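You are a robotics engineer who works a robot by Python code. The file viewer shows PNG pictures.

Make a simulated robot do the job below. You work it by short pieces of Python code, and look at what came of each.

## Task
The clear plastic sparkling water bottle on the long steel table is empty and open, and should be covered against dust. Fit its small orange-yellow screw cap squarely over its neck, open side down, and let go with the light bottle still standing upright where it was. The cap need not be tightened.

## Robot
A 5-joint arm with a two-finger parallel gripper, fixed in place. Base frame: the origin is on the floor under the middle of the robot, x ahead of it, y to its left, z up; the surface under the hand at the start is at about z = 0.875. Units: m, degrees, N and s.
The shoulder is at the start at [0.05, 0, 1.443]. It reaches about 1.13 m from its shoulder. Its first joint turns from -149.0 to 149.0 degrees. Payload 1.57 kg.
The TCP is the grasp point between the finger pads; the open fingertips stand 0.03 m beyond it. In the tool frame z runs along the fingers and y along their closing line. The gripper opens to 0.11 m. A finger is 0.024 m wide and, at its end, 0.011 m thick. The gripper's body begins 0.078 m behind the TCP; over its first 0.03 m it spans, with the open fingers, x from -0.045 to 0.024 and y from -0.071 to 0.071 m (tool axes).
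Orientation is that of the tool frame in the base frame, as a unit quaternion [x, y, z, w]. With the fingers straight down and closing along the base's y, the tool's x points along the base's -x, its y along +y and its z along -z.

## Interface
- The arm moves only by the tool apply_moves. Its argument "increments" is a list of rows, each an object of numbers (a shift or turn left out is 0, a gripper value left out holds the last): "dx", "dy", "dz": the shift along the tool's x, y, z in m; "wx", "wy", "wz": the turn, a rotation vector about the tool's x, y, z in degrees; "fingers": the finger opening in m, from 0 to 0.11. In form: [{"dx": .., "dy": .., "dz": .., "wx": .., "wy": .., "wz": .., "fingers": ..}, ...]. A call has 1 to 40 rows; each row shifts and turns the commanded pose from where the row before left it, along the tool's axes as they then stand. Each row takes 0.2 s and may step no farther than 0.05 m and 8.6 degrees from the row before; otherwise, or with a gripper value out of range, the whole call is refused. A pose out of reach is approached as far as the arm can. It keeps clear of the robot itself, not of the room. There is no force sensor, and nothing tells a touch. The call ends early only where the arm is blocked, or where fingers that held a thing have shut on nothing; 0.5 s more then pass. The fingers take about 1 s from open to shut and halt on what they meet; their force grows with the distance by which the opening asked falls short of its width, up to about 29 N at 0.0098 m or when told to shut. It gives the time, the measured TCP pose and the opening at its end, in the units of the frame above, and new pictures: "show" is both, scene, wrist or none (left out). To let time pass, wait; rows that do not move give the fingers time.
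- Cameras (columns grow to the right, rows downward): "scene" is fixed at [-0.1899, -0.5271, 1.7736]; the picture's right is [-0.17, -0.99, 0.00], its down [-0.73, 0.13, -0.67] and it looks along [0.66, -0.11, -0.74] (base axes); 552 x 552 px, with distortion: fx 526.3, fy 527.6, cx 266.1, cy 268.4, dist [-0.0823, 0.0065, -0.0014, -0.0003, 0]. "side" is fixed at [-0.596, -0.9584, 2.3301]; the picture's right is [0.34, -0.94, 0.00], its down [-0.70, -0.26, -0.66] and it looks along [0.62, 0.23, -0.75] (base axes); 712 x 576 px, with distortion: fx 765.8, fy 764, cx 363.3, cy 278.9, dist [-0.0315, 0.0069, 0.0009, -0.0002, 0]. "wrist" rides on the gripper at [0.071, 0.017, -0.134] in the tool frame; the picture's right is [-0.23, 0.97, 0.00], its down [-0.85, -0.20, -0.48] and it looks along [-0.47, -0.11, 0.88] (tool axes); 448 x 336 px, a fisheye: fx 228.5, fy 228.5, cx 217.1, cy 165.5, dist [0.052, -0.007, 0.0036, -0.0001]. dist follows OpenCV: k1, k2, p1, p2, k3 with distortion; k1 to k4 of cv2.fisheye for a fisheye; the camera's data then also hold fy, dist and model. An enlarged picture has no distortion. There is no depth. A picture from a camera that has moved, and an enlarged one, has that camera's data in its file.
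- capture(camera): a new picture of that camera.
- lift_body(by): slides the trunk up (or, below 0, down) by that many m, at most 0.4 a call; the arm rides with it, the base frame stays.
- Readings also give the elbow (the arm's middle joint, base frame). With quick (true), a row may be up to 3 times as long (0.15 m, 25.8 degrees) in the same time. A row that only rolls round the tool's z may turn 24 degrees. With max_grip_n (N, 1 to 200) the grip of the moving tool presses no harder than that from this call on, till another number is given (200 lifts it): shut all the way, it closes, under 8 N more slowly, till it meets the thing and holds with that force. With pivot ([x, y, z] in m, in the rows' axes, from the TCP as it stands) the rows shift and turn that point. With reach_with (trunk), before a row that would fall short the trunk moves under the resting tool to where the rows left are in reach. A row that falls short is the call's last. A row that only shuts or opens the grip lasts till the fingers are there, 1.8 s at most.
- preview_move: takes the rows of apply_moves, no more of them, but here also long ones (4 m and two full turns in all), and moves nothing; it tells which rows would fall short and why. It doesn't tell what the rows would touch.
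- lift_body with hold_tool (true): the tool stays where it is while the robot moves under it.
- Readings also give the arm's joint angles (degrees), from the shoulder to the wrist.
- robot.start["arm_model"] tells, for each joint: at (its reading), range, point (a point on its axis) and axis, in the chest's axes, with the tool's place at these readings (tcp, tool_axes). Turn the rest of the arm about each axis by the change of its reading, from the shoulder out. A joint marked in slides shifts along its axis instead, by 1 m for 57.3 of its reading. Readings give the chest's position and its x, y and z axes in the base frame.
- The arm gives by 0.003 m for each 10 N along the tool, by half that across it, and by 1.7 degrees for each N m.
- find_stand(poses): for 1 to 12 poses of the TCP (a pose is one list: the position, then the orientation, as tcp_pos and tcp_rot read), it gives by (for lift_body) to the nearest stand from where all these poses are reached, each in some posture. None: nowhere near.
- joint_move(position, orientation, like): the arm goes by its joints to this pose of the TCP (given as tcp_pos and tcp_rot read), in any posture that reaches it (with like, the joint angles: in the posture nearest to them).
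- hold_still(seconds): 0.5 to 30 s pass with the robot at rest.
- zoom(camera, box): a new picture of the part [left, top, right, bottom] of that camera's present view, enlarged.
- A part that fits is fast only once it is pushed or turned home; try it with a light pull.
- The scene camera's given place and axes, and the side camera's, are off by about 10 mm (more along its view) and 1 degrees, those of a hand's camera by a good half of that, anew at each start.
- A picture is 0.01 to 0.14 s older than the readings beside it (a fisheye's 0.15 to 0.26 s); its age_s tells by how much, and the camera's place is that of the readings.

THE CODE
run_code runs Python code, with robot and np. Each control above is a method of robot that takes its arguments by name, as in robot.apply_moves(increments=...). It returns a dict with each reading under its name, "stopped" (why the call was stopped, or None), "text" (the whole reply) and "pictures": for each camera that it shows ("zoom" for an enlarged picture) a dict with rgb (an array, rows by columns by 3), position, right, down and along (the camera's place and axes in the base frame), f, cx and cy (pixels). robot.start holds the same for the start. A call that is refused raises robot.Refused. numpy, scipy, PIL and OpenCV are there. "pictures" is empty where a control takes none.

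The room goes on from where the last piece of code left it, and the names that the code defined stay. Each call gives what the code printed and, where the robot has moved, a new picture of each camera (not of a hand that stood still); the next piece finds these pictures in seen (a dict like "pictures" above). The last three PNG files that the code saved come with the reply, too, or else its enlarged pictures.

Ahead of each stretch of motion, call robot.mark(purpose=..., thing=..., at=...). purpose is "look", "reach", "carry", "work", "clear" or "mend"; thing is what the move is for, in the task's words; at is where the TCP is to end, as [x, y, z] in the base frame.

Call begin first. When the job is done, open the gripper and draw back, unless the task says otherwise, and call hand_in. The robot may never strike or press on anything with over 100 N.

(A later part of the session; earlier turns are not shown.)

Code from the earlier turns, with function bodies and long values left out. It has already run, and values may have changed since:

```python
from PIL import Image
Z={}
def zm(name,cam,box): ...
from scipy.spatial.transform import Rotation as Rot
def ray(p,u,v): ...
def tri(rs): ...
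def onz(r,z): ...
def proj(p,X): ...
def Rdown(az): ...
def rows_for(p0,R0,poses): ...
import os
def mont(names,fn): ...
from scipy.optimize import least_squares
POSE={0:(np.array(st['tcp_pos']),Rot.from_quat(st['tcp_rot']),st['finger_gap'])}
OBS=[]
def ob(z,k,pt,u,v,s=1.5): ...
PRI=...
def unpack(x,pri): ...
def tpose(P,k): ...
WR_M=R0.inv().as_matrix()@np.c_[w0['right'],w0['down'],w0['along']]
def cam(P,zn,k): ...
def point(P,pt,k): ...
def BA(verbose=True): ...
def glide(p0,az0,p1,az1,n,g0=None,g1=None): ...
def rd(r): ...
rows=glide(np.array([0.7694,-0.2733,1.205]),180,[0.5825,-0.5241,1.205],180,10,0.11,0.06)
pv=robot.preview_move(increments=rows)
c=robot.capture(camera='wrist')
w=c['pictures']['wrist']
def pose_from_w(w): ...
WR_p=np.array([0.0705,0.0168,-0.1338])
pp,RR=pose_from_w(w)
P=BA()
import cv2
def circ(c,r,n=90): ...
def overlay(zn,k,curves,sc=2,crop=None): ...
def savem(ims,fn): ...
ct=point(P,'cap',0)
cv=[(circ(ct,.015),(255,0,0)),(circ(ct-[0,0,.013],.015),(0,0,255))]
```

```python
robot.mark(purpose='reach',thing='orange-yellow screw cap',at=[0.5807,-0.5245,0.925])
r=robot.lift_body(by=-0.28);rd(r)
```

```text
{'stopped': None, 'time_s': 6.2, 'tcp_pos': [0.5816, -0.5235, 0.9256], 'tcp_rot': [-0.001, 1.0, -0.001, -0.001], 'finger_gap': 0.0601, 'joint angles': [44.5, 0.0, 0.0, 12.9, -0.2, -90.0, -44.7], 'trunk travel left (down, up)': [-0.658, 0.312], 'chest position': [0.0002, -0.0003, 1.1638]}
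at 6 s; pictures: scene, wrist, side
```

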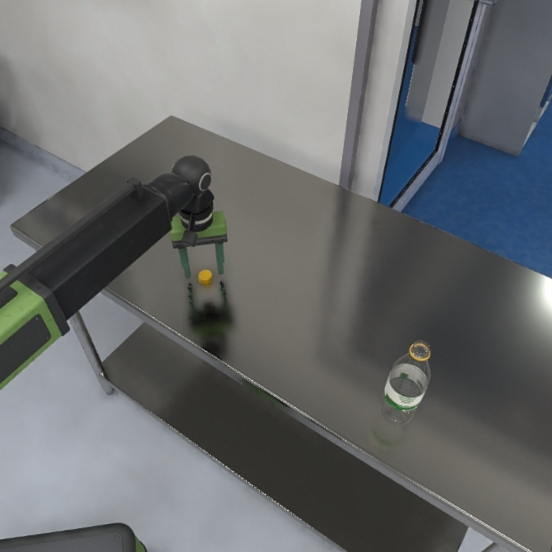

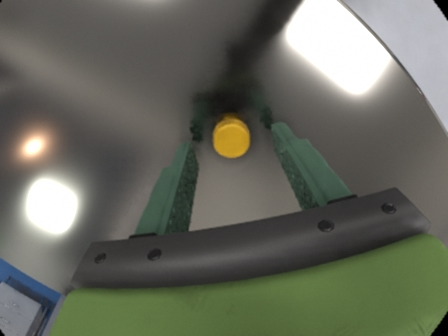

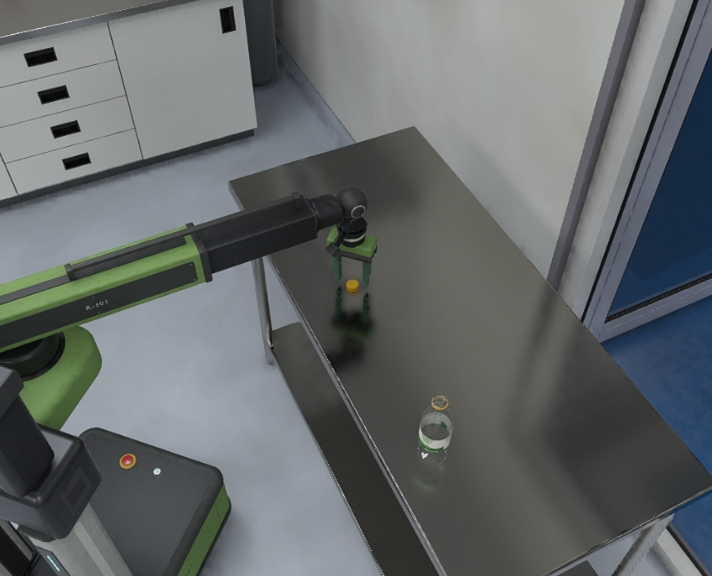

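```python
zm('sc_s2','scene',[165,228,245,308]);zm('sd_s2','side',[318,240,388,310]);w=zm('wr_g2','wrist',[170,80,310,220])
pp,RR=pose_from_w(w);print(pp,RR.as_quat());POSE[2]=((pp+np.array(r['tcp_pos']))/2,RR,0.0601)
mont(['sc_s2','sd_s2','wr_g2'],'m1.png')
for n in ['sc_s2','sd_s2','wr_g2']:
    os.remove(n+'.png')
    print(n,{pt:np.round(proj(cam({**P,'p2':np.zeros(6)},n,2),point({**P,'p2':np.zeros(6)},pt,2))[0],1).tolist() for pt in ['S1','S2','S3','S4','F++','F-+','cap']})
```

```text
sc_s2 (552, 552, 3) 3616.2 697.0 278.3 6.87 times; it has an f, cx and cy of it
sd_s2 (577, 712, 3) 6303.9 440.7 320.9 8.23 times; it has an f, cx and cy of it
wr_g2 (448, 448, 3) 674.0 146.9 276.4 2.95 times; it has an f, cx and cy of it
[ 0.5797 -0.5241  0.9265] [-0.0031  1.     -0.0013 -0.0023]
sc_s2 {'S1': [82.9, 118.3], 'S2': [154.5, 109.1], 'S3': [326.7, 87.0], 'S4': [397.2, 78.0], 'F++': [176.2, 344.8], 'F-+': [370.9, 318.3], 'cap': [277.9, 323.1]}
sd_s2 {'S1': [167.3, 88.3], 'S2': [235.1, 105.5], 'S3': [401.0, 147.6], 'S4': [469.9, 165.1], 'F++': [237.3, 341.7], 'F-+': [431.7, 392.7], 'cap': [352.2, 361.5]}
wr_g2 {'S1': [760.6, 428.9], 'S2': [498.4, 470.2], 'S3': [-50.0, 556.7], 'S4': [-246.2, 587.6], 'F++': [311.5, 153.1], 'F-+': [69.0, 206.8], 'cap': [189.2, 209.3]}
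at 6 s; pictures: m1.png
```

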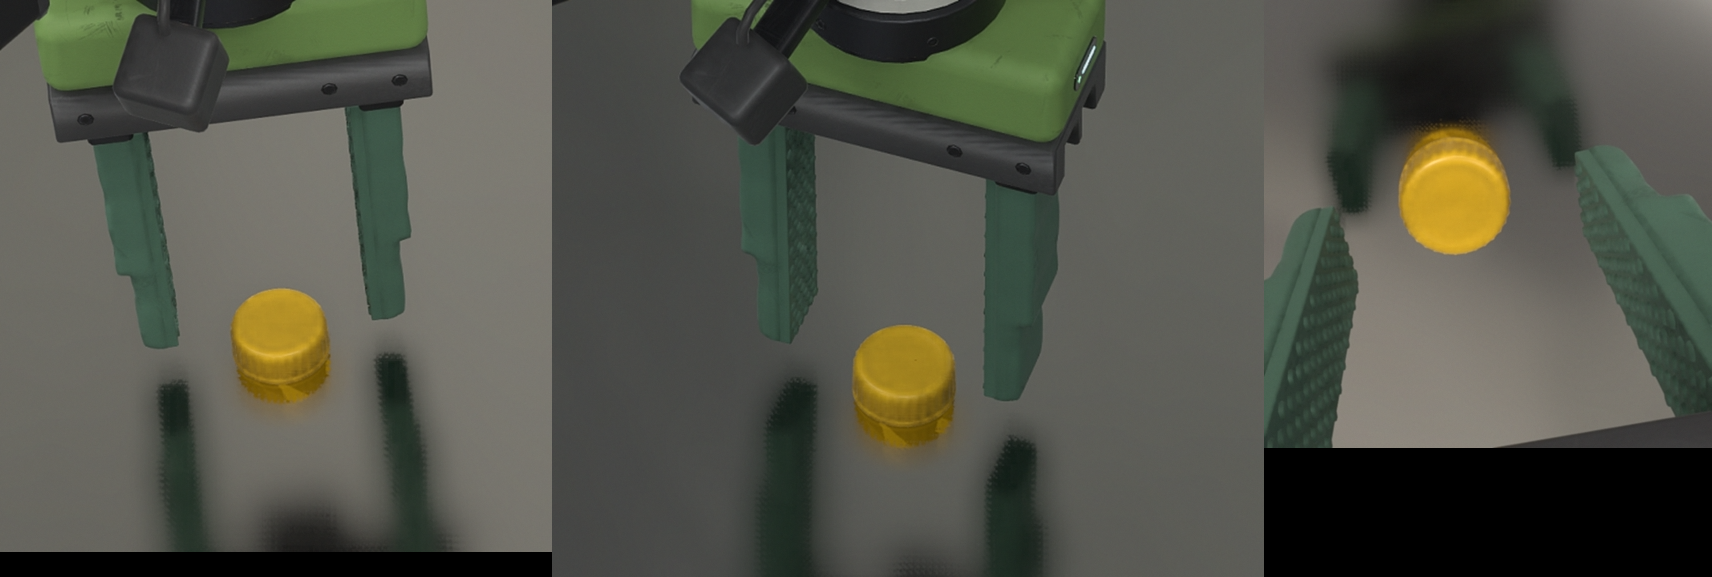

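```python
Rm=Rot.from_quat([-0.0015,1,-0.001,-0.0013])
POSE[1]=(POSE[1][0],Rm,.0601);POSE[2]=(POSE[2][0],Rm,.0601)
for pt,uv in zip(['S1','S3','S4'],[(85.5,119),(329.5,89),(400,79.5)]):ob('sc_s2',2,pt,*uv,1)
for pt,uv in zip(['S3','S4'],[(402,150.5),(471,168)]):ob('sd_s2',2,pt,*uv,1)
ob('sc_s2',2,'F++',178,346,2);ob('sc_s2',2,'F-+',372,320,2);ob('sd_s2',2,'F++',239,343,2);ob('sd_s2',2,'F-+',432,395,2)
ob('wr_g2',2,'cap',191,206,1);ob('sc_s2',2,'cap',279,323,1);ob('sd_s2',2,'cap',353,361,1)
PRI['cap']=(np.array([.588,-.51,.013]),[1,1,.0004])
P=BA()
tp,tR,_=tpose(P,2);print('cap top in tool',tR.inv().apply(point(P,'cap',2)-tp))
for n in ['sc_s2','sd_s2','wr_g2']:
    for pt in ['F++','F+-','F-+','F--']:
        X=point(P,pt,2);X[2]=2*P['tz'][0]-X[2];print(n,pt,proj(cam(P,n,2),X))
```

```text
sc [ 0.0045  0.0094  0.0017 -0.0103 -0.0022  0.0008] +- [0.0018 0.0024 0.002  0.0022 0.0017 0.0013]
sd [-0.0051  0.0022 -0.0001 -0.0005  0.0131  0.0036] +- [0.0033 0.0036 0.0031 0.002  0.0018 0.0013]
wr [-0.0104 -0.0002  0.0039  0.0025 -0.0145 -0.0027] +- [0.0002 0.0006 0.0009 0.0025 0.0016 0.0017]
S [ 0.0232  0.0459  0.0252 -0.087 ] +- [0.0005 0.0001 0.0001 0.0008]
F [0.0115 0.001  0.0299] +- [0.0003 0.0002 0.0007]
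tz [0.8741] +- [0.0011]
C1 [ 0.8385 -0.0566] +- [0.0015 0.0012]
C2 [ 1.2642 -0.4816] +- [0.0031 0.0016]
cap [ 0.5806 -0.5253  0.0131] +- [0.0008 0.0005 0.0004]
neck [ 0.2006 -0.8403  1.0853] +- [0.0013 0.001  0.0017]
p0 [-0.0003 -0.      0.0001 -0.0001  0.0014 -0.0005] +- [0.0005 0.0004 0.0004 0.0011 0.0014 0.0013]
p1 [ 0.0002  0.0003  0.0001  0.0018 -0.0002  0.0004] +- [0.0004 0.0004 0.0004 0.0012 0.0013 0.0013]
p2 [ 0.0001 -0.0003 -0.0002  0.0001 -0.0008 -0.0003] +- [0.0005 0.0004 0.0005 0.0012 0.0015 0.0014]
('wr_g2', 2, 'cap', 191, 206, 1) [-0.4131  2.3186]
cap top in tool [ 0.0002 -0.0011  0.0387]
sc_s2 F++ [[193.1162 432.5691]]
sc_s2 F+- [[187.4883 379.3627]]
sc_s2 F-+ [[382.143  407.3686]]
sc_s2 F-- [[374.1783 354.7919]]
sd_s2 F++ [[241.5328 436.6515]]
sd_s2 F+- [[267.3204 383.1387]]
sd_s2 F-+ [[432.121  488.4425]]
sd_s2 F-- [[456.6652 434.1859]]
wr_g2 F++ [[282.5061 107.0641]]
wr_g2 F+- [[292.7774 177.4706]]
wr_g2 F-+ [[ 85.527  152.3236]]
wr_g2 F-- [[104.7864 218.0833]]
at 6 s; pictures: none, as the robot has not moved
```

```python
robot.mark(purpose='reach',thing='orange-yellow screw cap',at=[0.5807,-0.5245,0.907])
r=robot.lift_body(by=-0.0185);rd(r)
r=robot.apply_moves(increments=[dict(fingers=0.0)],max_grip_n=10);rd(r)
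zm('sc_s3','scene',[165,228,245,308]);zm('sd_s3','side',[318,240,388,310]);w=zm('wr_g3','wrist',[185,95,285,195])
pp,RR=pose_from_w(w);print(pp,RR.as_quat())
mont(['sc_s3','sd_s3','wr_g3'],'m1.png')
for n in ['sc_s3','sd_s3','wr_g3']:os.remove(n+'.png')
```

```text
{'stopped': None, 'time_s': 7.0, 'tcp_pos': [0.5803, -0.5228, 0.9065], 'tcp_rot': [-0.002, 1.0, -0.001, -0.002], 'finger_gap': 0.0601, 'joint angles': [44.6, 0.0, 0.0, 12.9, -0.2, -90.0, -44.7], 'trunk travel left (down, up)': [-0.64, 0.33], 'chest position': [-0.0007, 0.0004, 1.1437]}
{'stopped': None, 'time_s': 9.3, 'tcp_pos': [0.5805, -0.523, 0.9082], 'tcp_rot': [-0.002, 1.0, -0.001, -0.001], 'finger_gap': 0.0311, 'joint angles': [44.5, 0.0, 0.0, 12.9, -0.2, -90.0, -44.6], 'trunk travel left (down, up)': [-0.64, 0.33], 'chest position': [-0.0007, 0.0004, 1.1441]}
sc_s3 (552, 552, 3) 3616.2 697.0 278.3 6.87 times; it has an f, cx and cy of it
sd_s3 (577, 712, 3) 6303.9 440.7 320.9 8.23 times; it has an f, cx and cy of it
wr_g3 (448, 448, 3) 977.2 141.4 317.9 4.28 times; it has an f, cx and cy of it
[ 0.5802 -0.5232  0.9065] [-0.0027  1.     -0.0004 -0.001 ]
at 9 s; pictures: scene, wrist, side, m1.png
```

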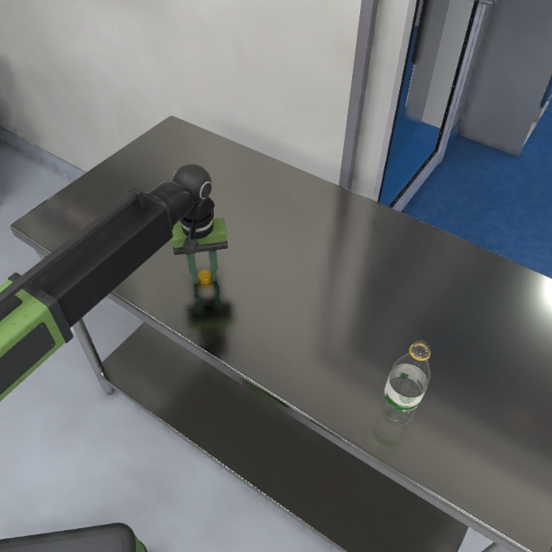

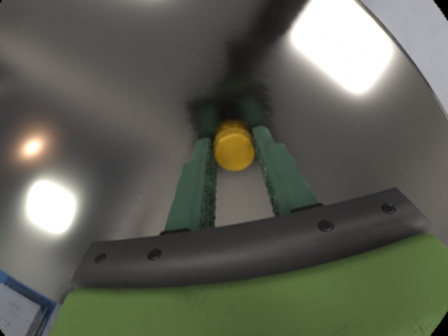

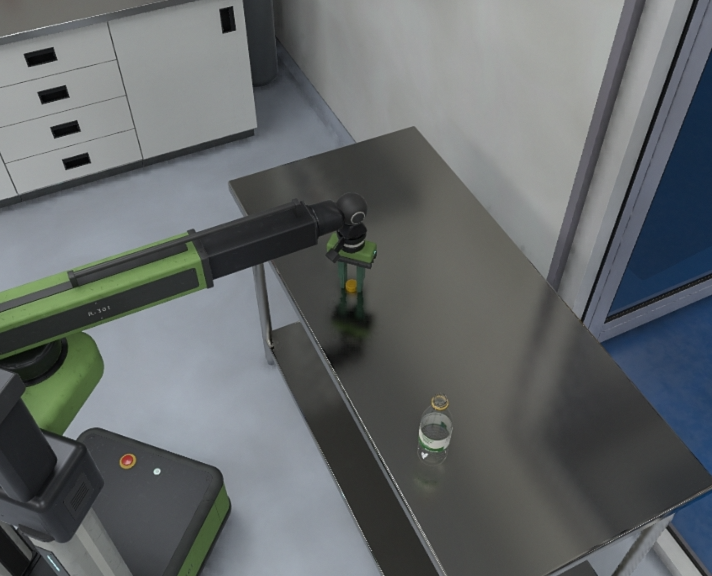

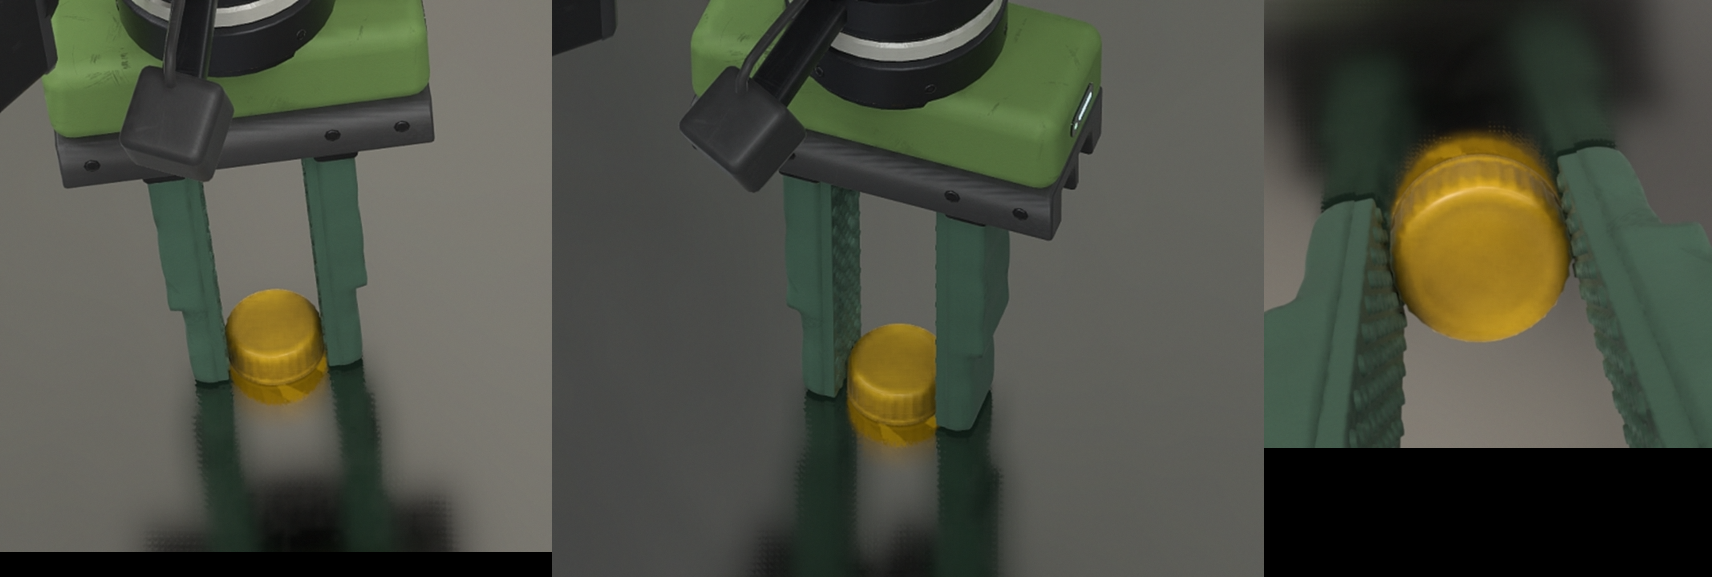

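```python
POSE[3]=(np.array([0.5804,-0.5235,0.9072]),Rm,0.0311)
robot.mark(purpose='carry',thing='orange-yellow screw cap',at=[0.2006,-0.8403,1.133])
r=robot.lift_body(by=0.226);rd(r)
zm('sc_s4','scene',[150,130,235,215]);zm('sd_s4','side',[315,165,390,240]);w=zm('wr_g4','wrist',[185,95,285,195])
pp,RR=pose_from_w(w);print(pp,RR.as_quat());POSE[4]=((pp+np.array(r['tcp_pos']))/2,Rm,0.0311)
mont(['sc_s4','sd_s4','wr_g4'],'m1.png')
for n in ['sc_s4','sd_s4','wr_g4']:os.remove(n+'.png')
nk=P['neck']
cv=[(circ(nk,.013),(255,0,0)),(circ(nk-[0,0,.0125],.0157),(0,0,255))]
savem([overlay('sc_neck',0,cv,3,[140,130,410,400]),overlay('sd_neck',0,cv,3,[220,140,490,410])],'m2.png')
```

```text
{'stopped': None, 'time_s': 12.3, 'tcp_pos': [0.5802, -0.5232, 1.1338], 'tcp_rot': [-0.002, 1.0, -0.001, -0.001], 'finger_gap': 0.0308, 'joint angles': [44.5, 0.0, 0.0, 12.9, -0.2, -90.0, -44.6], 'trunk travel left (down, up)': [-0.866, 0.104], 'chest position': [-0.0007, 0.0008, 1.3704]}
sc_s4 (552, 552, 3) 3380.8 752.1 894.0 6.42 times; it has an f, cx and cy of it
sd_s4 (577, 712, 3) 5872.8 438.7 876.2 7.67 times; it has an f, cx and cy of it
wr_g4 (448, 448, 3) 977.2 141.4 317.9 4.28 times; it has an f, cx and cy of it
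[ 0.5806 -0.5244  1.133 ] [-0.0027  1.     -0.0008 -0.0011]
at 12 s; pictures: scene, wrist, side, m1.png, m2.png
```

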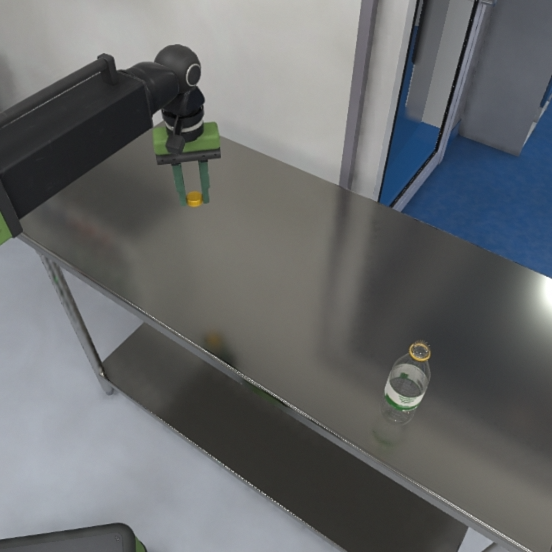

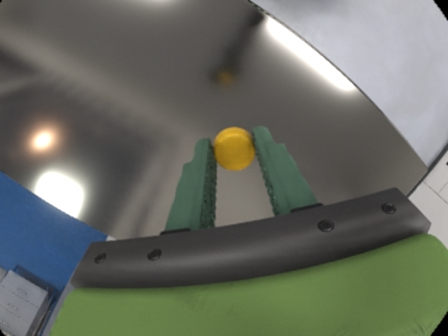

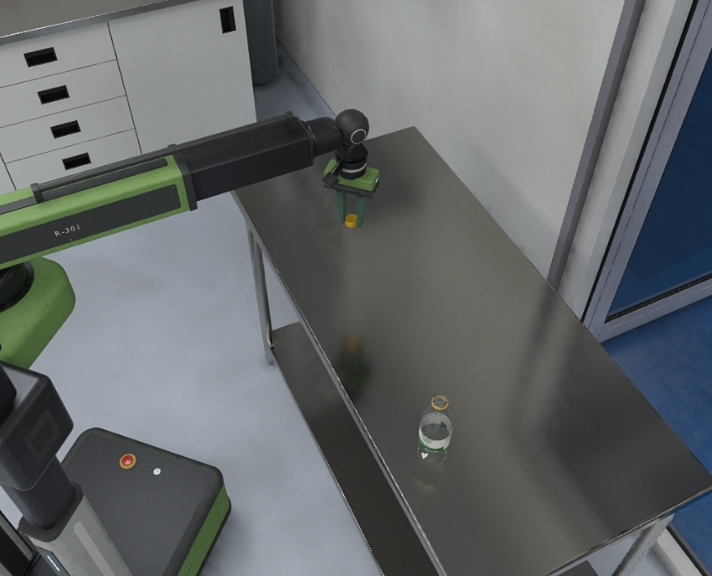

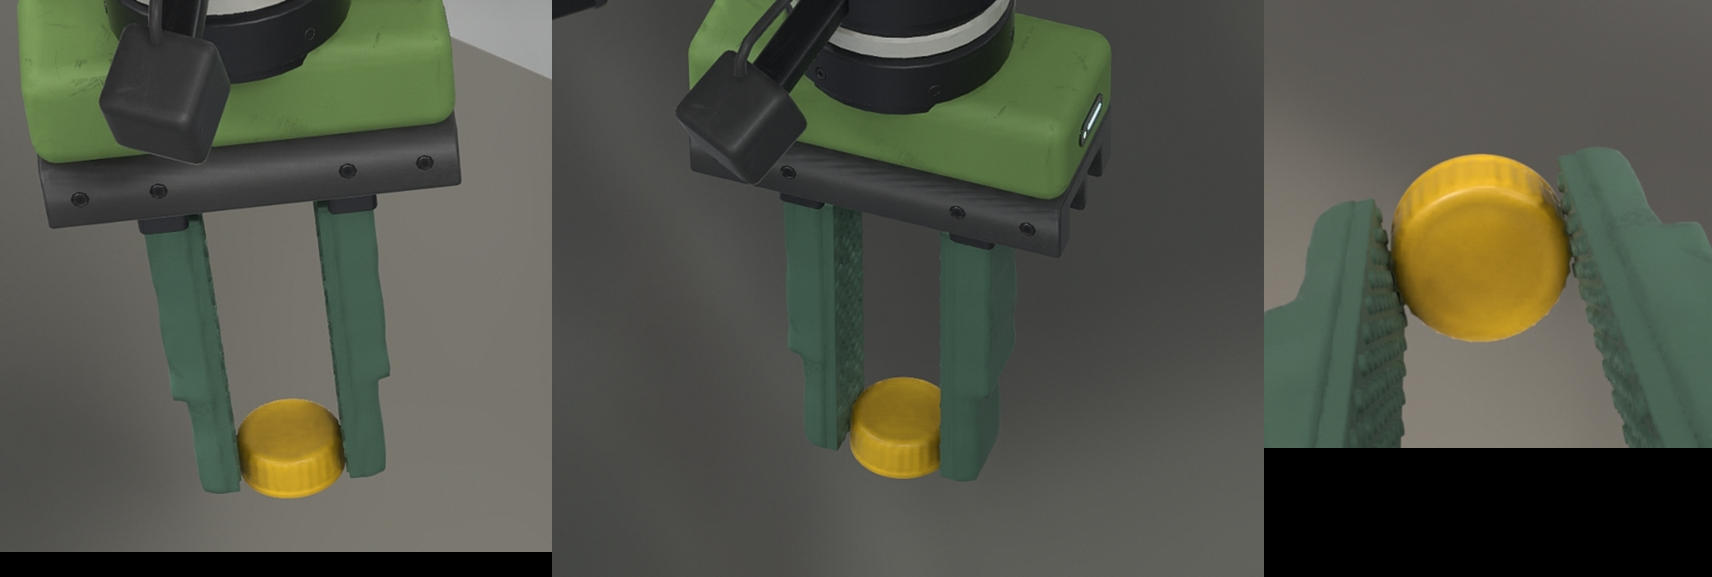

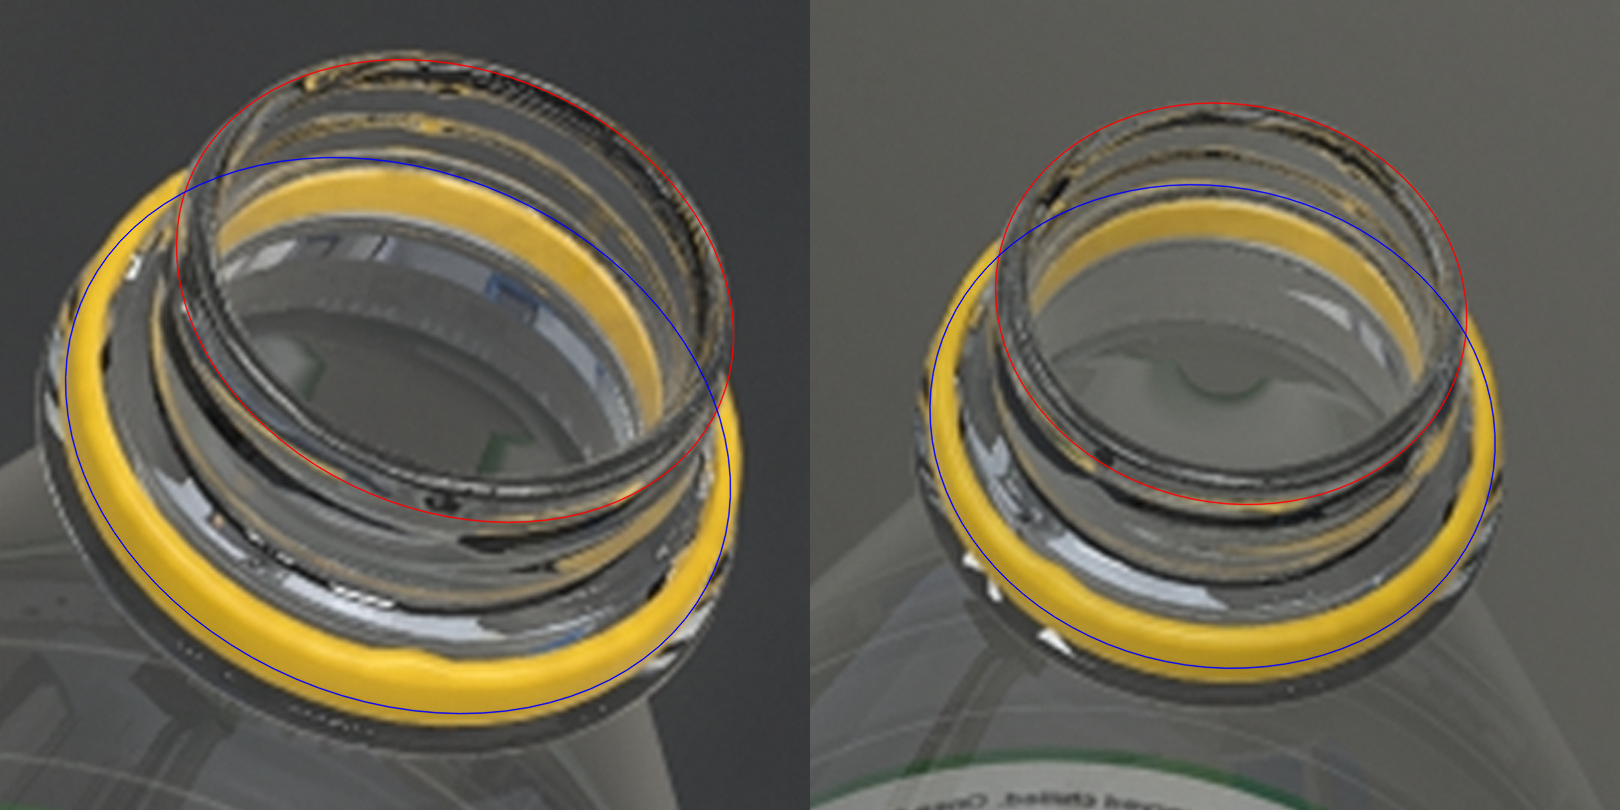

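```python
OBS=[o for o in OBS if o[2]!='neck']
ob('sc_neck',0,'neck',290.5,223,2);ob('sd_neck',0,'neck',359.5,239,2)
for pt,uv in zip(['S1','S3','S4'],[(92,165),(333,134.5),(402,126)]):ob('sc_s3',3,pt,*uv,1)
for pt,uv in zip(['S3','S4'],[(400,196),(468,214)]):ob('sd_s3',3,pt,*uv,1)
for pt,uv in zip(['S1','S2','S3','S4'],[(80,199.5),(158.5,191),(348,171),(425,162)]):ob('sc_s4',4,pt,*uv,1)
for pt,uv in zip(['S2','S3','S4'],[(236.5,172),(405.5,212),(475.5,229)]):ob('sd_s4',4,pt,*uv,1)
PRI['H']=(np.array([0,0,.02]),[.002,.0005,.002])
ob('sc_s4',4,'H',289,432.5,1.5);ob('sd_s4',4,'H',351,413,1.5);ob('wr_g4',4,'H',217,262,2)
ob('sc_s3',3,'H',274,324,1.5);ob('sd_s3',3,'H',347,360,1.5)
P=BA()
def capcurves(k):
    ct=point(P,'H',k);return [(circ(ct,.015),(255,0,0)),(circ(ct-[0,0,.013],.0157),(0,0,255))]
savem([overlay('sc_s4',4,capcurves(4),4,[220,380,360,520]),overlay('sd_s4',4,capcurves(4),4,[280,360,420,500]),overlay('wr_g4',4,capcurves(4),3,[110,140,330,360])],'m1.png')
```

```text
sc [ 0.0043  0.0095  0.0018 -0.0102 -0.0022  0.0008] +- [0.0017 0.0022 0.0017 0.002  0.0016 0.0011]
sd [-0.0055  0.0018  0.0005 -0.0006  0.0133  0.0033] +- [0.003  0.0033 0.0027 0.0018 0.0017 0.0011]
wr [-0.0104 -0.0003  0.0039  0.0019 -0.0145 -0.0026] +- [0.0002 0.0005 0.0008 0.0023 0.0015 0.0016]
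S [ 0.0233  0.0459  0.0252 -0.087 ] +- [0.0005 0.0001 0.0001 0.0008]
F [0.0115 0.0009 0.0299] +- [0.0003 0.0002 0.0007]
tz [0.8741] +- [0.001]
C1 [ 0.8386 -0.0566] +- [0.0015 0.0012]
C2 [ 1.2642 -0.4815] +- [0.0029 0.0015]
cap [ 0.5807 -0.5252  0.0132] +- [0.0007 0.0004 0.0004]
neck [ 0.2008 -0.84    1.0859] +- [0.0012 0.0008 0.0015]
H [-0.0002 -0.      0.0199] +- [0.0007 0.0002 0.001 ]
p0 [-0.0004 -0.      0.0001 -0.0001  0.0014 -0.0004] +- [0.0005 0.0004 0.0004 0.0011 0.0014 0.0013]
p1 [ 0.0002  0.0004  0.0002  0.0017 -0.0001  0.0004] +- [0.0004 0.0003 0.0004 0.0011 0.0012 0.0013]
p2 [ 0.0002 -0.0002 -0.0001  0.0001 -0.0008 -0.0002] +- [0.0004 0.0003 0.0004 0.0012 0.0014 0.0014]
p3 [-0.0001 -0.     -0.      0.0001 -0.0004 -0.0003] +- [0.0004 0.0003 0.0004 0.0013 0.0014 0.0015]
p4 [ 0.0001 -0.0002 -0.0001  0.      0.0001  0.    ] +- [0.0004 0.0003 0.0004 0.0013 0.0014 0.0014]
('wr_g2', 2, 'cap', 191, 206, 1) [-0.3839  2.306 ]
at 12 s; pictures: m1.png
```

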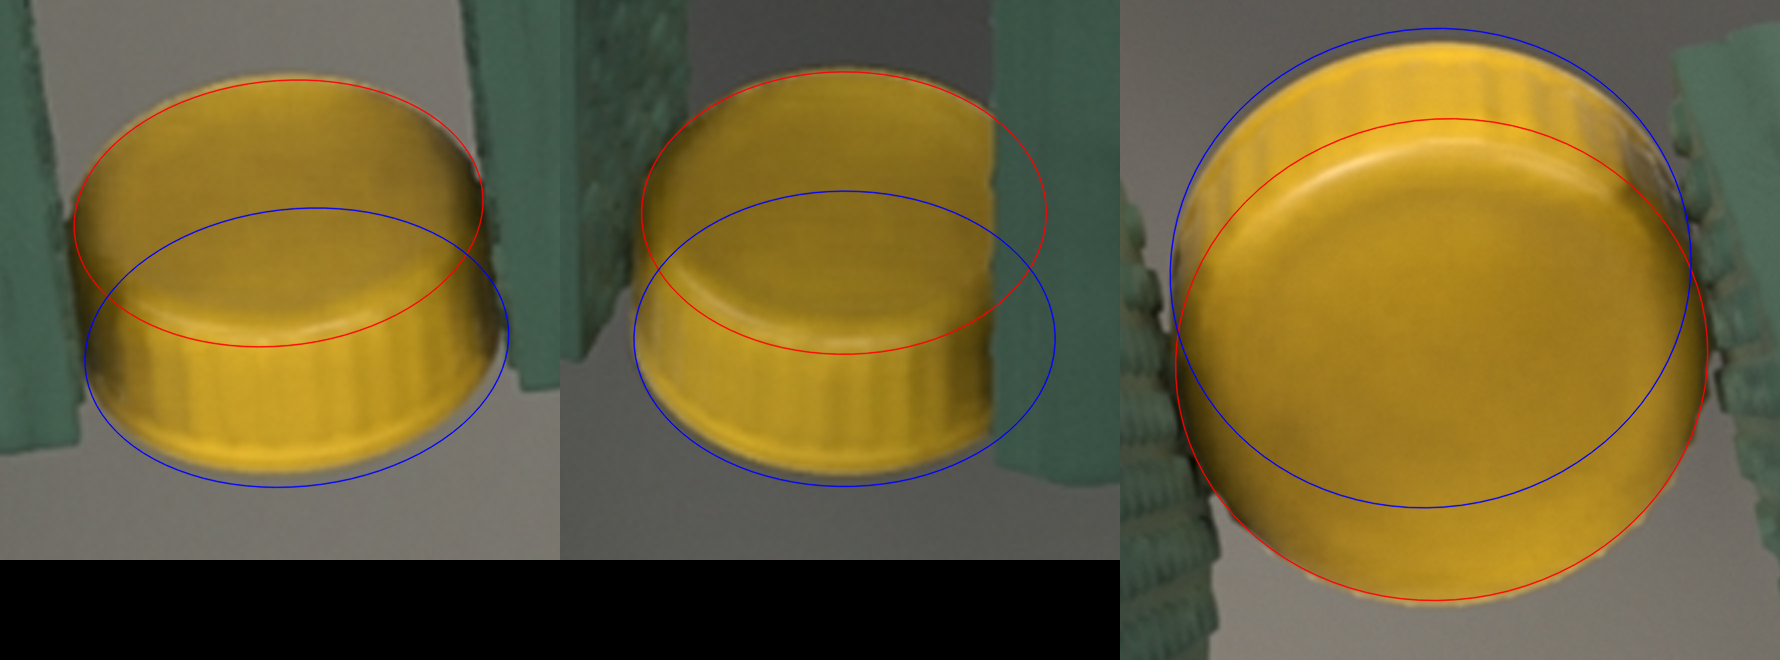

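```python
rows=glide(np.array([0.581,-0.524,1.133]),180,[0.2008,-0.840,1.133],168,17)
pv=robot.preview_move(increments=rows);print(pv['text'])
if pv['text'].startswith('every'):
    robot.mark(purpose='carry',thing='orange-yellow screw cap',at=[0.2008,-0.840,1.133])
    r=robot.apply_moves(increments=rows);rd(r)
```

```text
every row is in reach
{'stopped': None, 'time_s': 16.2, 'tcp_pos': [0.2004, -0.8399, 1.134], 'tcp_rot': [0.104, 0.995, -0.002, -0.001], 'finger_gap': 0.0308, 'joint angles': [79.8, 0.0, 0.0, 19.1, -0.3, -89.9, -67.9], 'trunk travel left (down, up)': [-0.866, 0.104], 'chest position': [-0.0008, 0.0007, 1.37]}
at 16 s; pictures: scene, wrist, side
```

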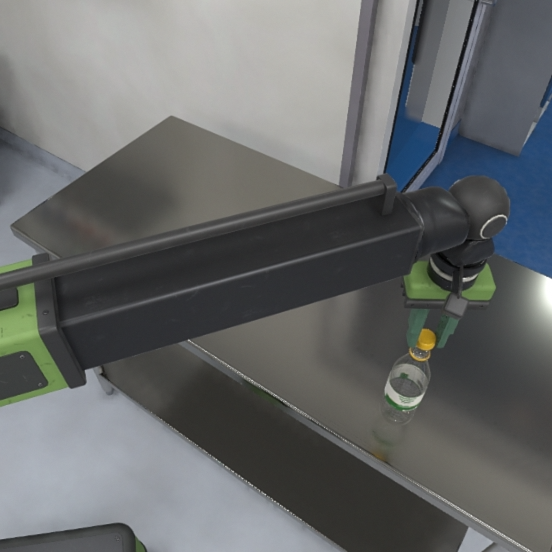

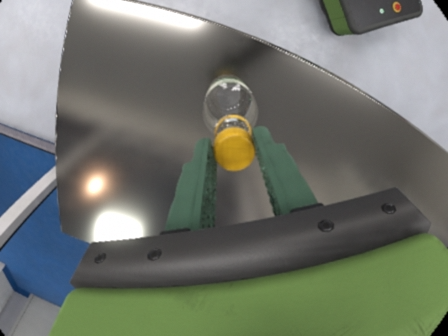

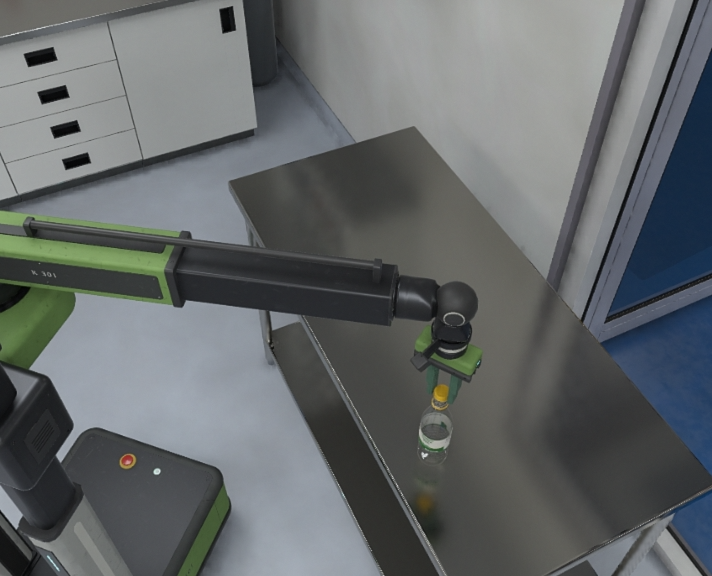

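```python
zm('sc_s5','scene',[395,275,495,375]);zm('sd_s5','side',[405,340,485,420]);w=zm('wr_g5','wrist',[185,85,285,185])
zm('sc_n5','scene',[398,320,448,370]);zm('sd_n5','side',[418,375,464,421])
pp,RR=pose_from_w(w);print(pp,RR.as_quat());POSE[5]=((pp+np.array(r['tcp_pos']))/2,Rot.from_quat(RR.as_quat()*np.sign(RR.as_quat()[1])+np.array(r['tcp_rot'])),0.0308)
for n in ['sc_s5','sd_s5','wr_g5','sc_n5','sd_n5']:os.remove(n+'.png')
mont(['sc_s5','sd_s5','wr_g5'],'m1.png');mont(['sc_n5','sd_n5'],'m2.png')
```

```text
sc_s5 (552, 552, 3) 2792.3 -687.8 -30.3 5.31 times; it has an f, cx and cy of it
sd_s5 (577, 712, 3) 5502.7 -231.7 -440.4 7.19 times; it has an f, cx and cy of it
wr_g5 (448, 448, 3) 968.0 141.7 362.8 4.24 times; it has an f, cx and cy of it
sc_n5 (552, 552, 3) 5623.1 -1419.0 -550.7 10.68 times; it has an f, cx and cy of i
sd_n5 (577, 712, 3) 9559.4 -614.8 -1203.1 12.48 times; it has an f, cx and cy of i
[ 0.1991 -0.8405  1.1339] [ 0.102   0.9948 -0.0012 -0.0027]
at 16 s; pictures: m1.png, m2.png
```

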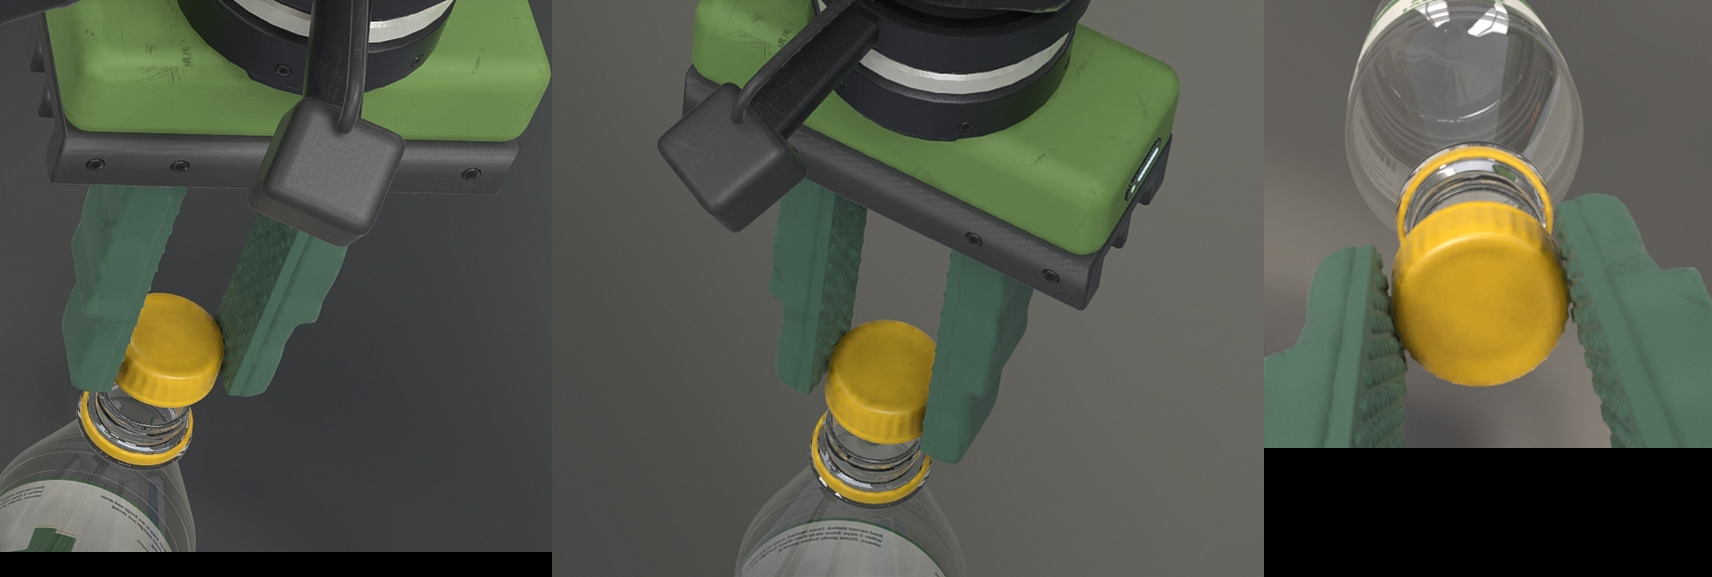

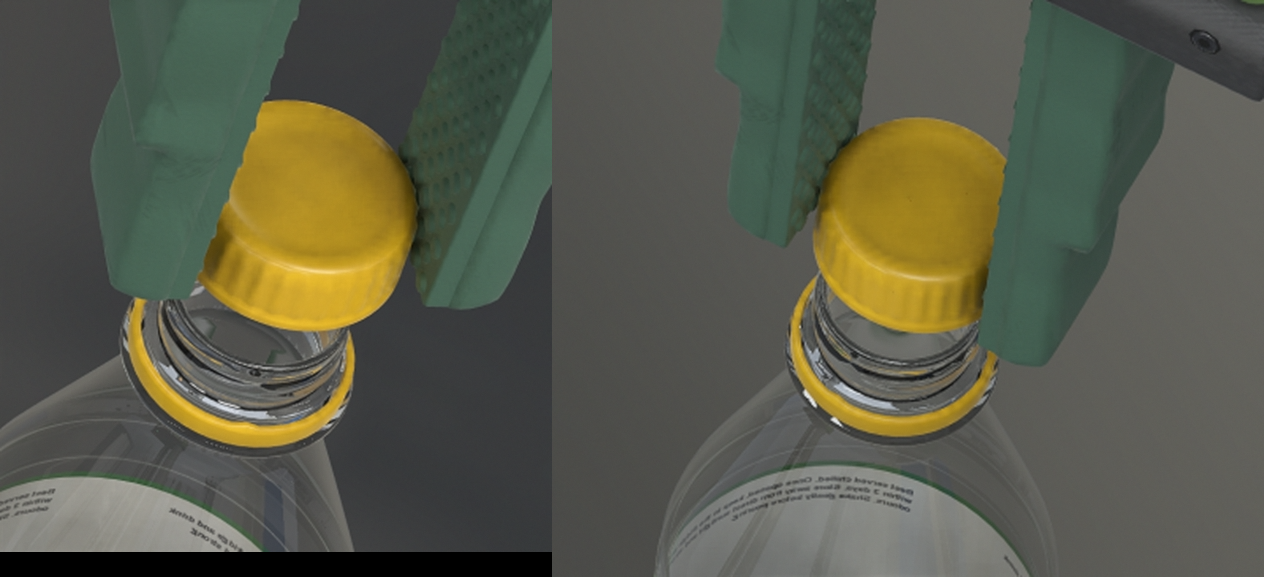

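```python
for pt,uv in zip(['S1','S2','S4'],[(95.5,163.5),(180,166),(471,174)]):ob('sc_s5',5,pt,*uv,1)
for pt,uv in zip(['S3','S4'],[(422,239.5),(498,276)]):ob('sd_s5',5,pt,*uv,1)
P=BA()
from scipy.ndimage import map_coordinates,gaussian_filter
from scipy.spatial import ConvexHull
def hull(C,c,prof):
    uv=np.vstack([proj(C,circ(c+np.array([0,0,dz]),r,121)[:-1]) for r,dz in prof]);h=ConvexHull(uv);return uv[h.vertices],h.equations
def sdist(C,c,prof,pts):
    _,e=hull(C,c,prof);return (pts@e[:,:2].T+e[:,2]).max(1)
def edges(zn,k,c,prof,rng=9,excl=None):
    im=Z[zn]['rgb'].astype(float);Y=gaussian_filter(im[...,0]-im[...,2],.7);G=gaussian_filter(im[...,1]-im[...,0],.7)
    C=cam(P,zn,k);V,_=hull(C,c,prof);m=V.mean(0);out=[]
    for v in V:
        n=(v-m)/np.linalg.norm(v-m);t=np.arange(-rng-5,rng+5,.25);q=v+t[:,None]*n
        y=map_coordinates(Y,[q[:,1],q[:,0]],order=1);g=map_coordinates(G,[q[:,1],q[:,0]],order=1)
        d=gaussian_filter(np.gradient(y),3);d[:18]=0;d[-18:]=0;i=d.argmin()
        if i<16:continue
        a,b=y[i-12],y[i+16]
        if a>85 and b<32 and g[i+16]<7:
            h=(a+b)/2;j=i-12+np.argmax(y[i-12:i+17]<h);out.append(q[j-1]+(q[j]-q[j-1])*(y[j-1]-h)/(y[j-1]-y[j]))
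    out=np.array(out)
    if excl is not None: out=out[sdist(C,excl[0],excl[1],out)>3]
    return out
capprof=lambda s:[(s[0],0),(s[1],-.0015),(s[1],-.0105),(s[2],-.0125)]
ringprof=lambda s:[(s[0],0),(s[0],-.0025)]
def fit(views,c0,pf,s0,ssig,excl=None):
    c=np.array(c0);s=np.array(s0)
    for it,rng in enumerate([12,6,4]):
        E={v:edges(v[0],v[1],c,pf(s),rng,excl if v[1]>=5 else None) for v in views};Cs={v:cam(P,*v) for v in views}
        f=lambda x:np.concatenate([sdist(Cs[v],x[:3],pf(x[3:]),E[v]) for v in views]+[(x[3:]-s0)/ssig])
        r=least_squares(f,np.r_[c,s],x_scale=.001,loss='soft_l1',f_scale=.7,diff_step=None);c=r.x[:3];s=r.x[3:]
    print(c,s,[(len(E[v]),round(float(np.std(sdist(Cs[v],c,pf(s),E[v]))),2),round(float(np.mean(sdist(Cs[v],c,pf(s),E[v]))),2)) for v in views]);return c,s,E
V5=[('sc_n5',5),('sd_n5',5),('wr_g5',5)]
cc,cs,E1=fit(V5,point(P,'H',5),capprof,[.015,.0157,.0153],.0005)
rc,rs_,E2=fit(V5+[('sc_neck',0),('sd_neck',0)],P['neck']-[0,0,.0115],ringprof,[.016],.0005,(cc,capprof(cs)))
print('cap-ring',cc-rc,'neck',P['neck'],'H',point(P,'H',5))
for sub in ([0,1],[0,2],[1,2]):
    vs=[V5[i] for i in sub]
    a=fit(vs,cc,capprof,cs,.00002)[0];b=fit(vs,rc,ringprof,rs_,.00002,(cc,capprof(cs)))[0];print(sub,a-b)
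ims=[]
for v,cr in zip(V5,[[110,80,430,470],[220,90,500,470],[110,120,330,400]]):
    im=overlay(*v,[(circ([cc[0],cc[1],rc[2]-.0025],rs_[0]),(0,0,255)),(circ([rc[0],rc[1],rc[2]+.0115],.0127),(0,255,255))],2)
    for E in(E1,E2):
        for q in E[v]:cv2.circle(im,(int(round(q[0]*2+.5)),int(round(q[1]*2+.5))),1,(255,0,0),-1)
    ims.append(im[cr[1]*2:cr[3]*2,cr[0]*2:cr[2]*2])
savem(ims,'m1.png')
```

```text
sc [ 0.0028  0.009   0.0009 -0.0109 -0.0007  0.0011] +- [0.0012 0.0015 0.0013 0.0015 0.0013 0.0008]
sd [-0.0086 -0.0002 -0.     -0.0018  0.015   0.0041] +- [0.0021 0.0022 0.002  0.0013 0.0012 0.0009]
wr [-0.0103 -0.0002  0.0038  0.0022 -0.0151 -0.0023] +- [0.0002 0.0005 0.0008 0.0022 0.0015 0.0016]
S [ 0.0233  0.0459  0.0252 -0.0871] +- [0.0005 0.0001 0.0001 0.0008]
F [0.0115 0.0009 0.0299] +- [0.0003 0.0002 0.0006]
tz [0.874] +- [0.001]
C1 [ 0.8387 -0.0571] +- [0.0014 0.0011]
C2 [ 1.2635 -0.4827] +- [0.0025 0.0013]
cap [ 0.5805 -0.5253  0.0132] +- [0.0007 0.0004 0.0004]
neck [ 0.1997 -0.8394  1.0872] +- [0.0009 0.0005 0.0012]
H [-0.0002 -0.0001  0.0199] +- [0.0007 0.0002 0.001 ]
p0 [-0.0002 -0.0001  0.     -0.0002  0.0013 -0.0005] +- [0.0004 0.0004 0.0004 0.0011 0.0014 0.0013]
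p1 [ 0.0002  0.0006  0.0004  0.0014 -0.0001  0.0002] +- [0.0004 0.0003 0.0003 0.0011 0.0012 0.0013]
p2 [ 0.0001 -0.0002 -0.0001 -0.0002 -0.0008 -0.0003] +- [0.0004 0.0003 0.0004 0.0012 0.0014 0.0014]
p3 [-0.0002 -0.     -0.0001  0.0001 -0.0005 -0.0004] +- [0.0004 0.0003 0.0004 0.0013 0.0014 0.0015]
p4 [ 0.     -0.      0.0001 -0.0001  0.0001 -0.0001] +- [0.0004 0.0003 0.0003 0.0013 0.0014 0.0014]
p5 [ 0.0003 -0.0002 -0.0002  0.0005  0.0001 -0.0003] +- [0.0005 0.0004 0.0005 0.0015 0.0015 0.0014]
('wr_g2', 2, 'cap', 191, 206, 1) [-0.493   2.2103]
[ 0.2003 -0.8407  1.1132] [0.0153 0.0157 0.015 ] [(64, 0.85, 0.08), (67, 0.91, -0.05), (84, 0.94, -0.2)]
[ 0.1996 -0.8395  1.0758] [0.0158] [(70, 0.49, 0.19), (69, 0.55, -0.27), (66, 0.49, 0.02), (80, 0.49, 0.2), (82, 0.55, -0.21)]
cap-ring [ 0.0007 -0.0012  0.0374] neck [ 0.1997 -0.8394  1.0872] H [ 0.2001 -0.8406  1.1138]
[ 0.2002 -0.8406  1.1133] [0.0153 0.0157 0.015 ] [(64, 0.84, 0.06), (66, 0.79, -0.15)]
[ 0.1996 -0.8394  1.0759] [0.0158] [(70, 0.47, 0.16), (69, 0.49, -0.3)]
[0, 1] [ 0.0006 -0.0011  0.0375]
[ 0.2004 -0.8408  1.113 ] [0.0153 0.0157 0.015 ] [(65, 0.85, 0.03), (87, 0.95, -0.13)]
[ 0.1997 -0.8396  1.0756] [0.0158] [(69, 0.46, -0.03), (65, 0.4, 0.12)]
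[0, 2] [ 0.0007 -0.0012  0.0374]
[ 0.2003 -0.8407  1.1133] [0.0153 0.0157 0.015 ] [(67, 0.92, -0.01), (87, 0.99, -0.25)]
[ 0.1995 -0.8395  1.076 ] [0.0158] [(71, 0.58, -0.1), (65, 0.44, -0.01)]
[1, 2] [ 0.0007 -0.0012  0.0372]
at 16 s; pictures: m1.png
```

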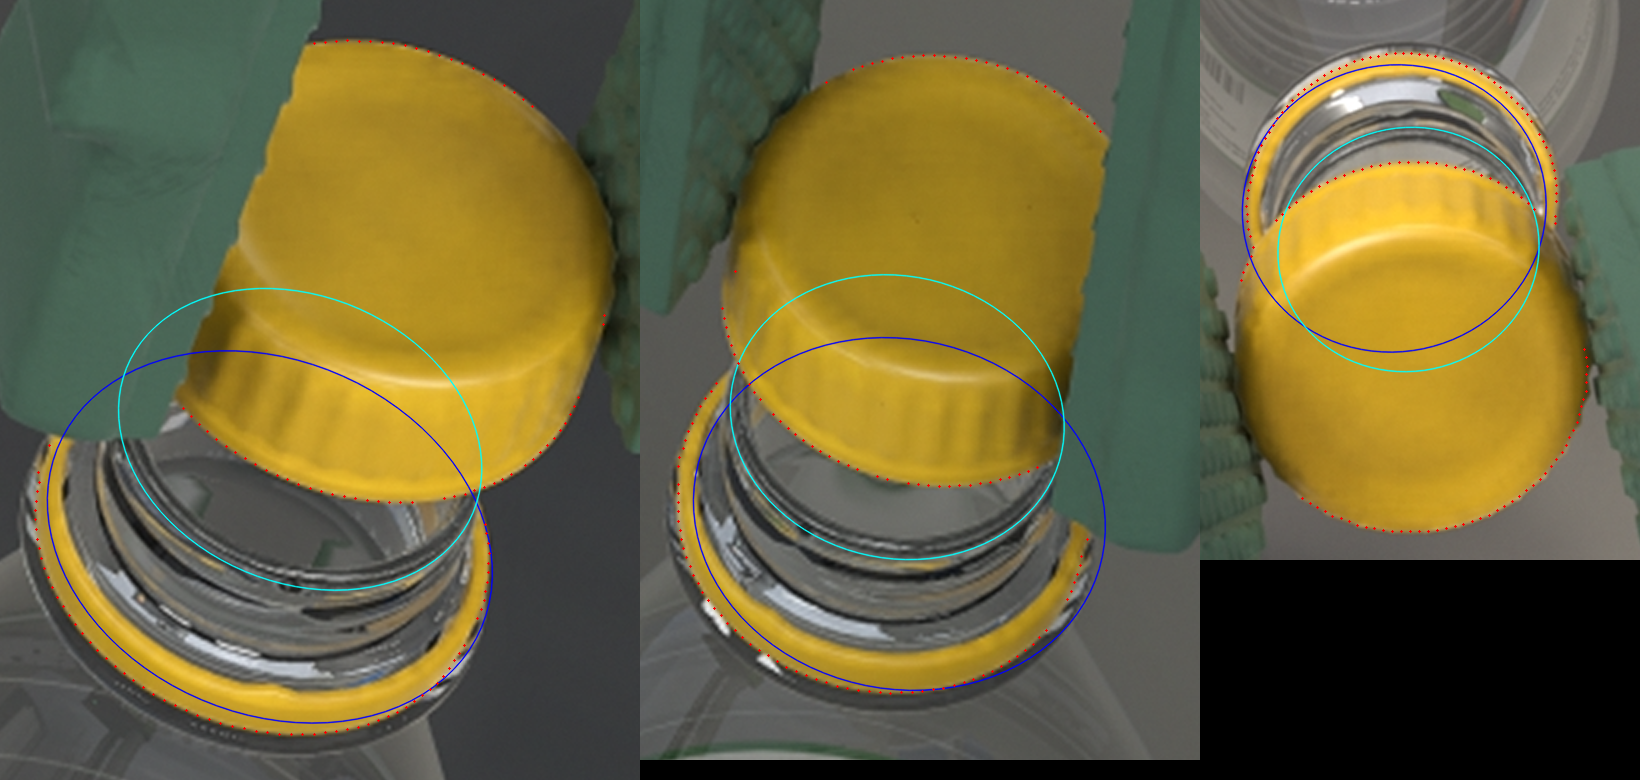

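```python
robot.mark(purpose='carry',thing='orange-yellow screw cap',at=[0.1994,-0.8392,1.1337])
d=Rdown(168).inv().apply([-0.0007,0.0012,0])
r=robot.apply_moves(increments=[dict(dx=float(d[0]),dy=float(d[1]))]);rd(r)
def look(k,guess):
    global P
    a,b,c='sc_n%d'%k,'sd_n%d'%k,'wr_g%d'%k
    zm(a,'scene',[398,320,448,370]);zm(b,'side',[418,375,464,421]);w=zm(c,'wrist',[185,85,285,185])
    for n in(a,b,c):os.remove(n+'.png')
    mont([a,b,c],'m1.png')
    c1=fit([(a,k),(b,k)],guess,capprof,cs,.00002)[0]
    r1=fit([(a,k),(b,k)],rc,ringprof,rs_,.00002,(c1,capprof(cs)))[0]
    print('cap-ring',c1-r1,'ring moved',r1-rc,pose_from_w(w)[0]);return c1,r1
c6,r6=look(6,cc+[-.0007,.0012,0])
```

```text
{'stopped': None, 'time_s': 16.7, 'tcp_pos': [0.1999, -0.8404, 1.133], 'tcp_rot': [0.104, 0.995, -0.002, -0.001], 'finger_gap': 0.0308, 'joint angles': [79.8, 0.0, 0.0, 19.0, -0.3, -89.9, -67.9], 'trunk travel left (down, up)': [-0.866, 0.104], 'chest position': [-0.0008, 0.0007, 1.37]}
sc_n6 (552, 552, 3) 5623.1 -1419.0 -550.7 10.68 times; it has an f, cx and cy of i
sd_n6 (577, 712, 3) 9559.4 -614.8 -1203.1 12.48 times; it has an f, cx and cy of i
wr_g6 (448, 448, 3) 968.0 141.7 362.8 4.24 times; it has an f, cx and cy of it
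[ 0.2    -0.8396  1.1134] [0.0153 0.0157 0.015 ] [(64, 0.88, 0.08), (66, 0.52, -0.09)]
[ 0.1996 -0.8394  1.0759] [0.0157] [(70, 0.47, 0.18), (70, 0.47, -0.31)]
cap-ring [ 0.0004 -0.0002  0.0375] ring moved [-0.0001  0.0001  0.0001] [ 0.1991 -0.8392  1.1337]
at 17 s; pictures: scene, wrist, side, m1.png
```

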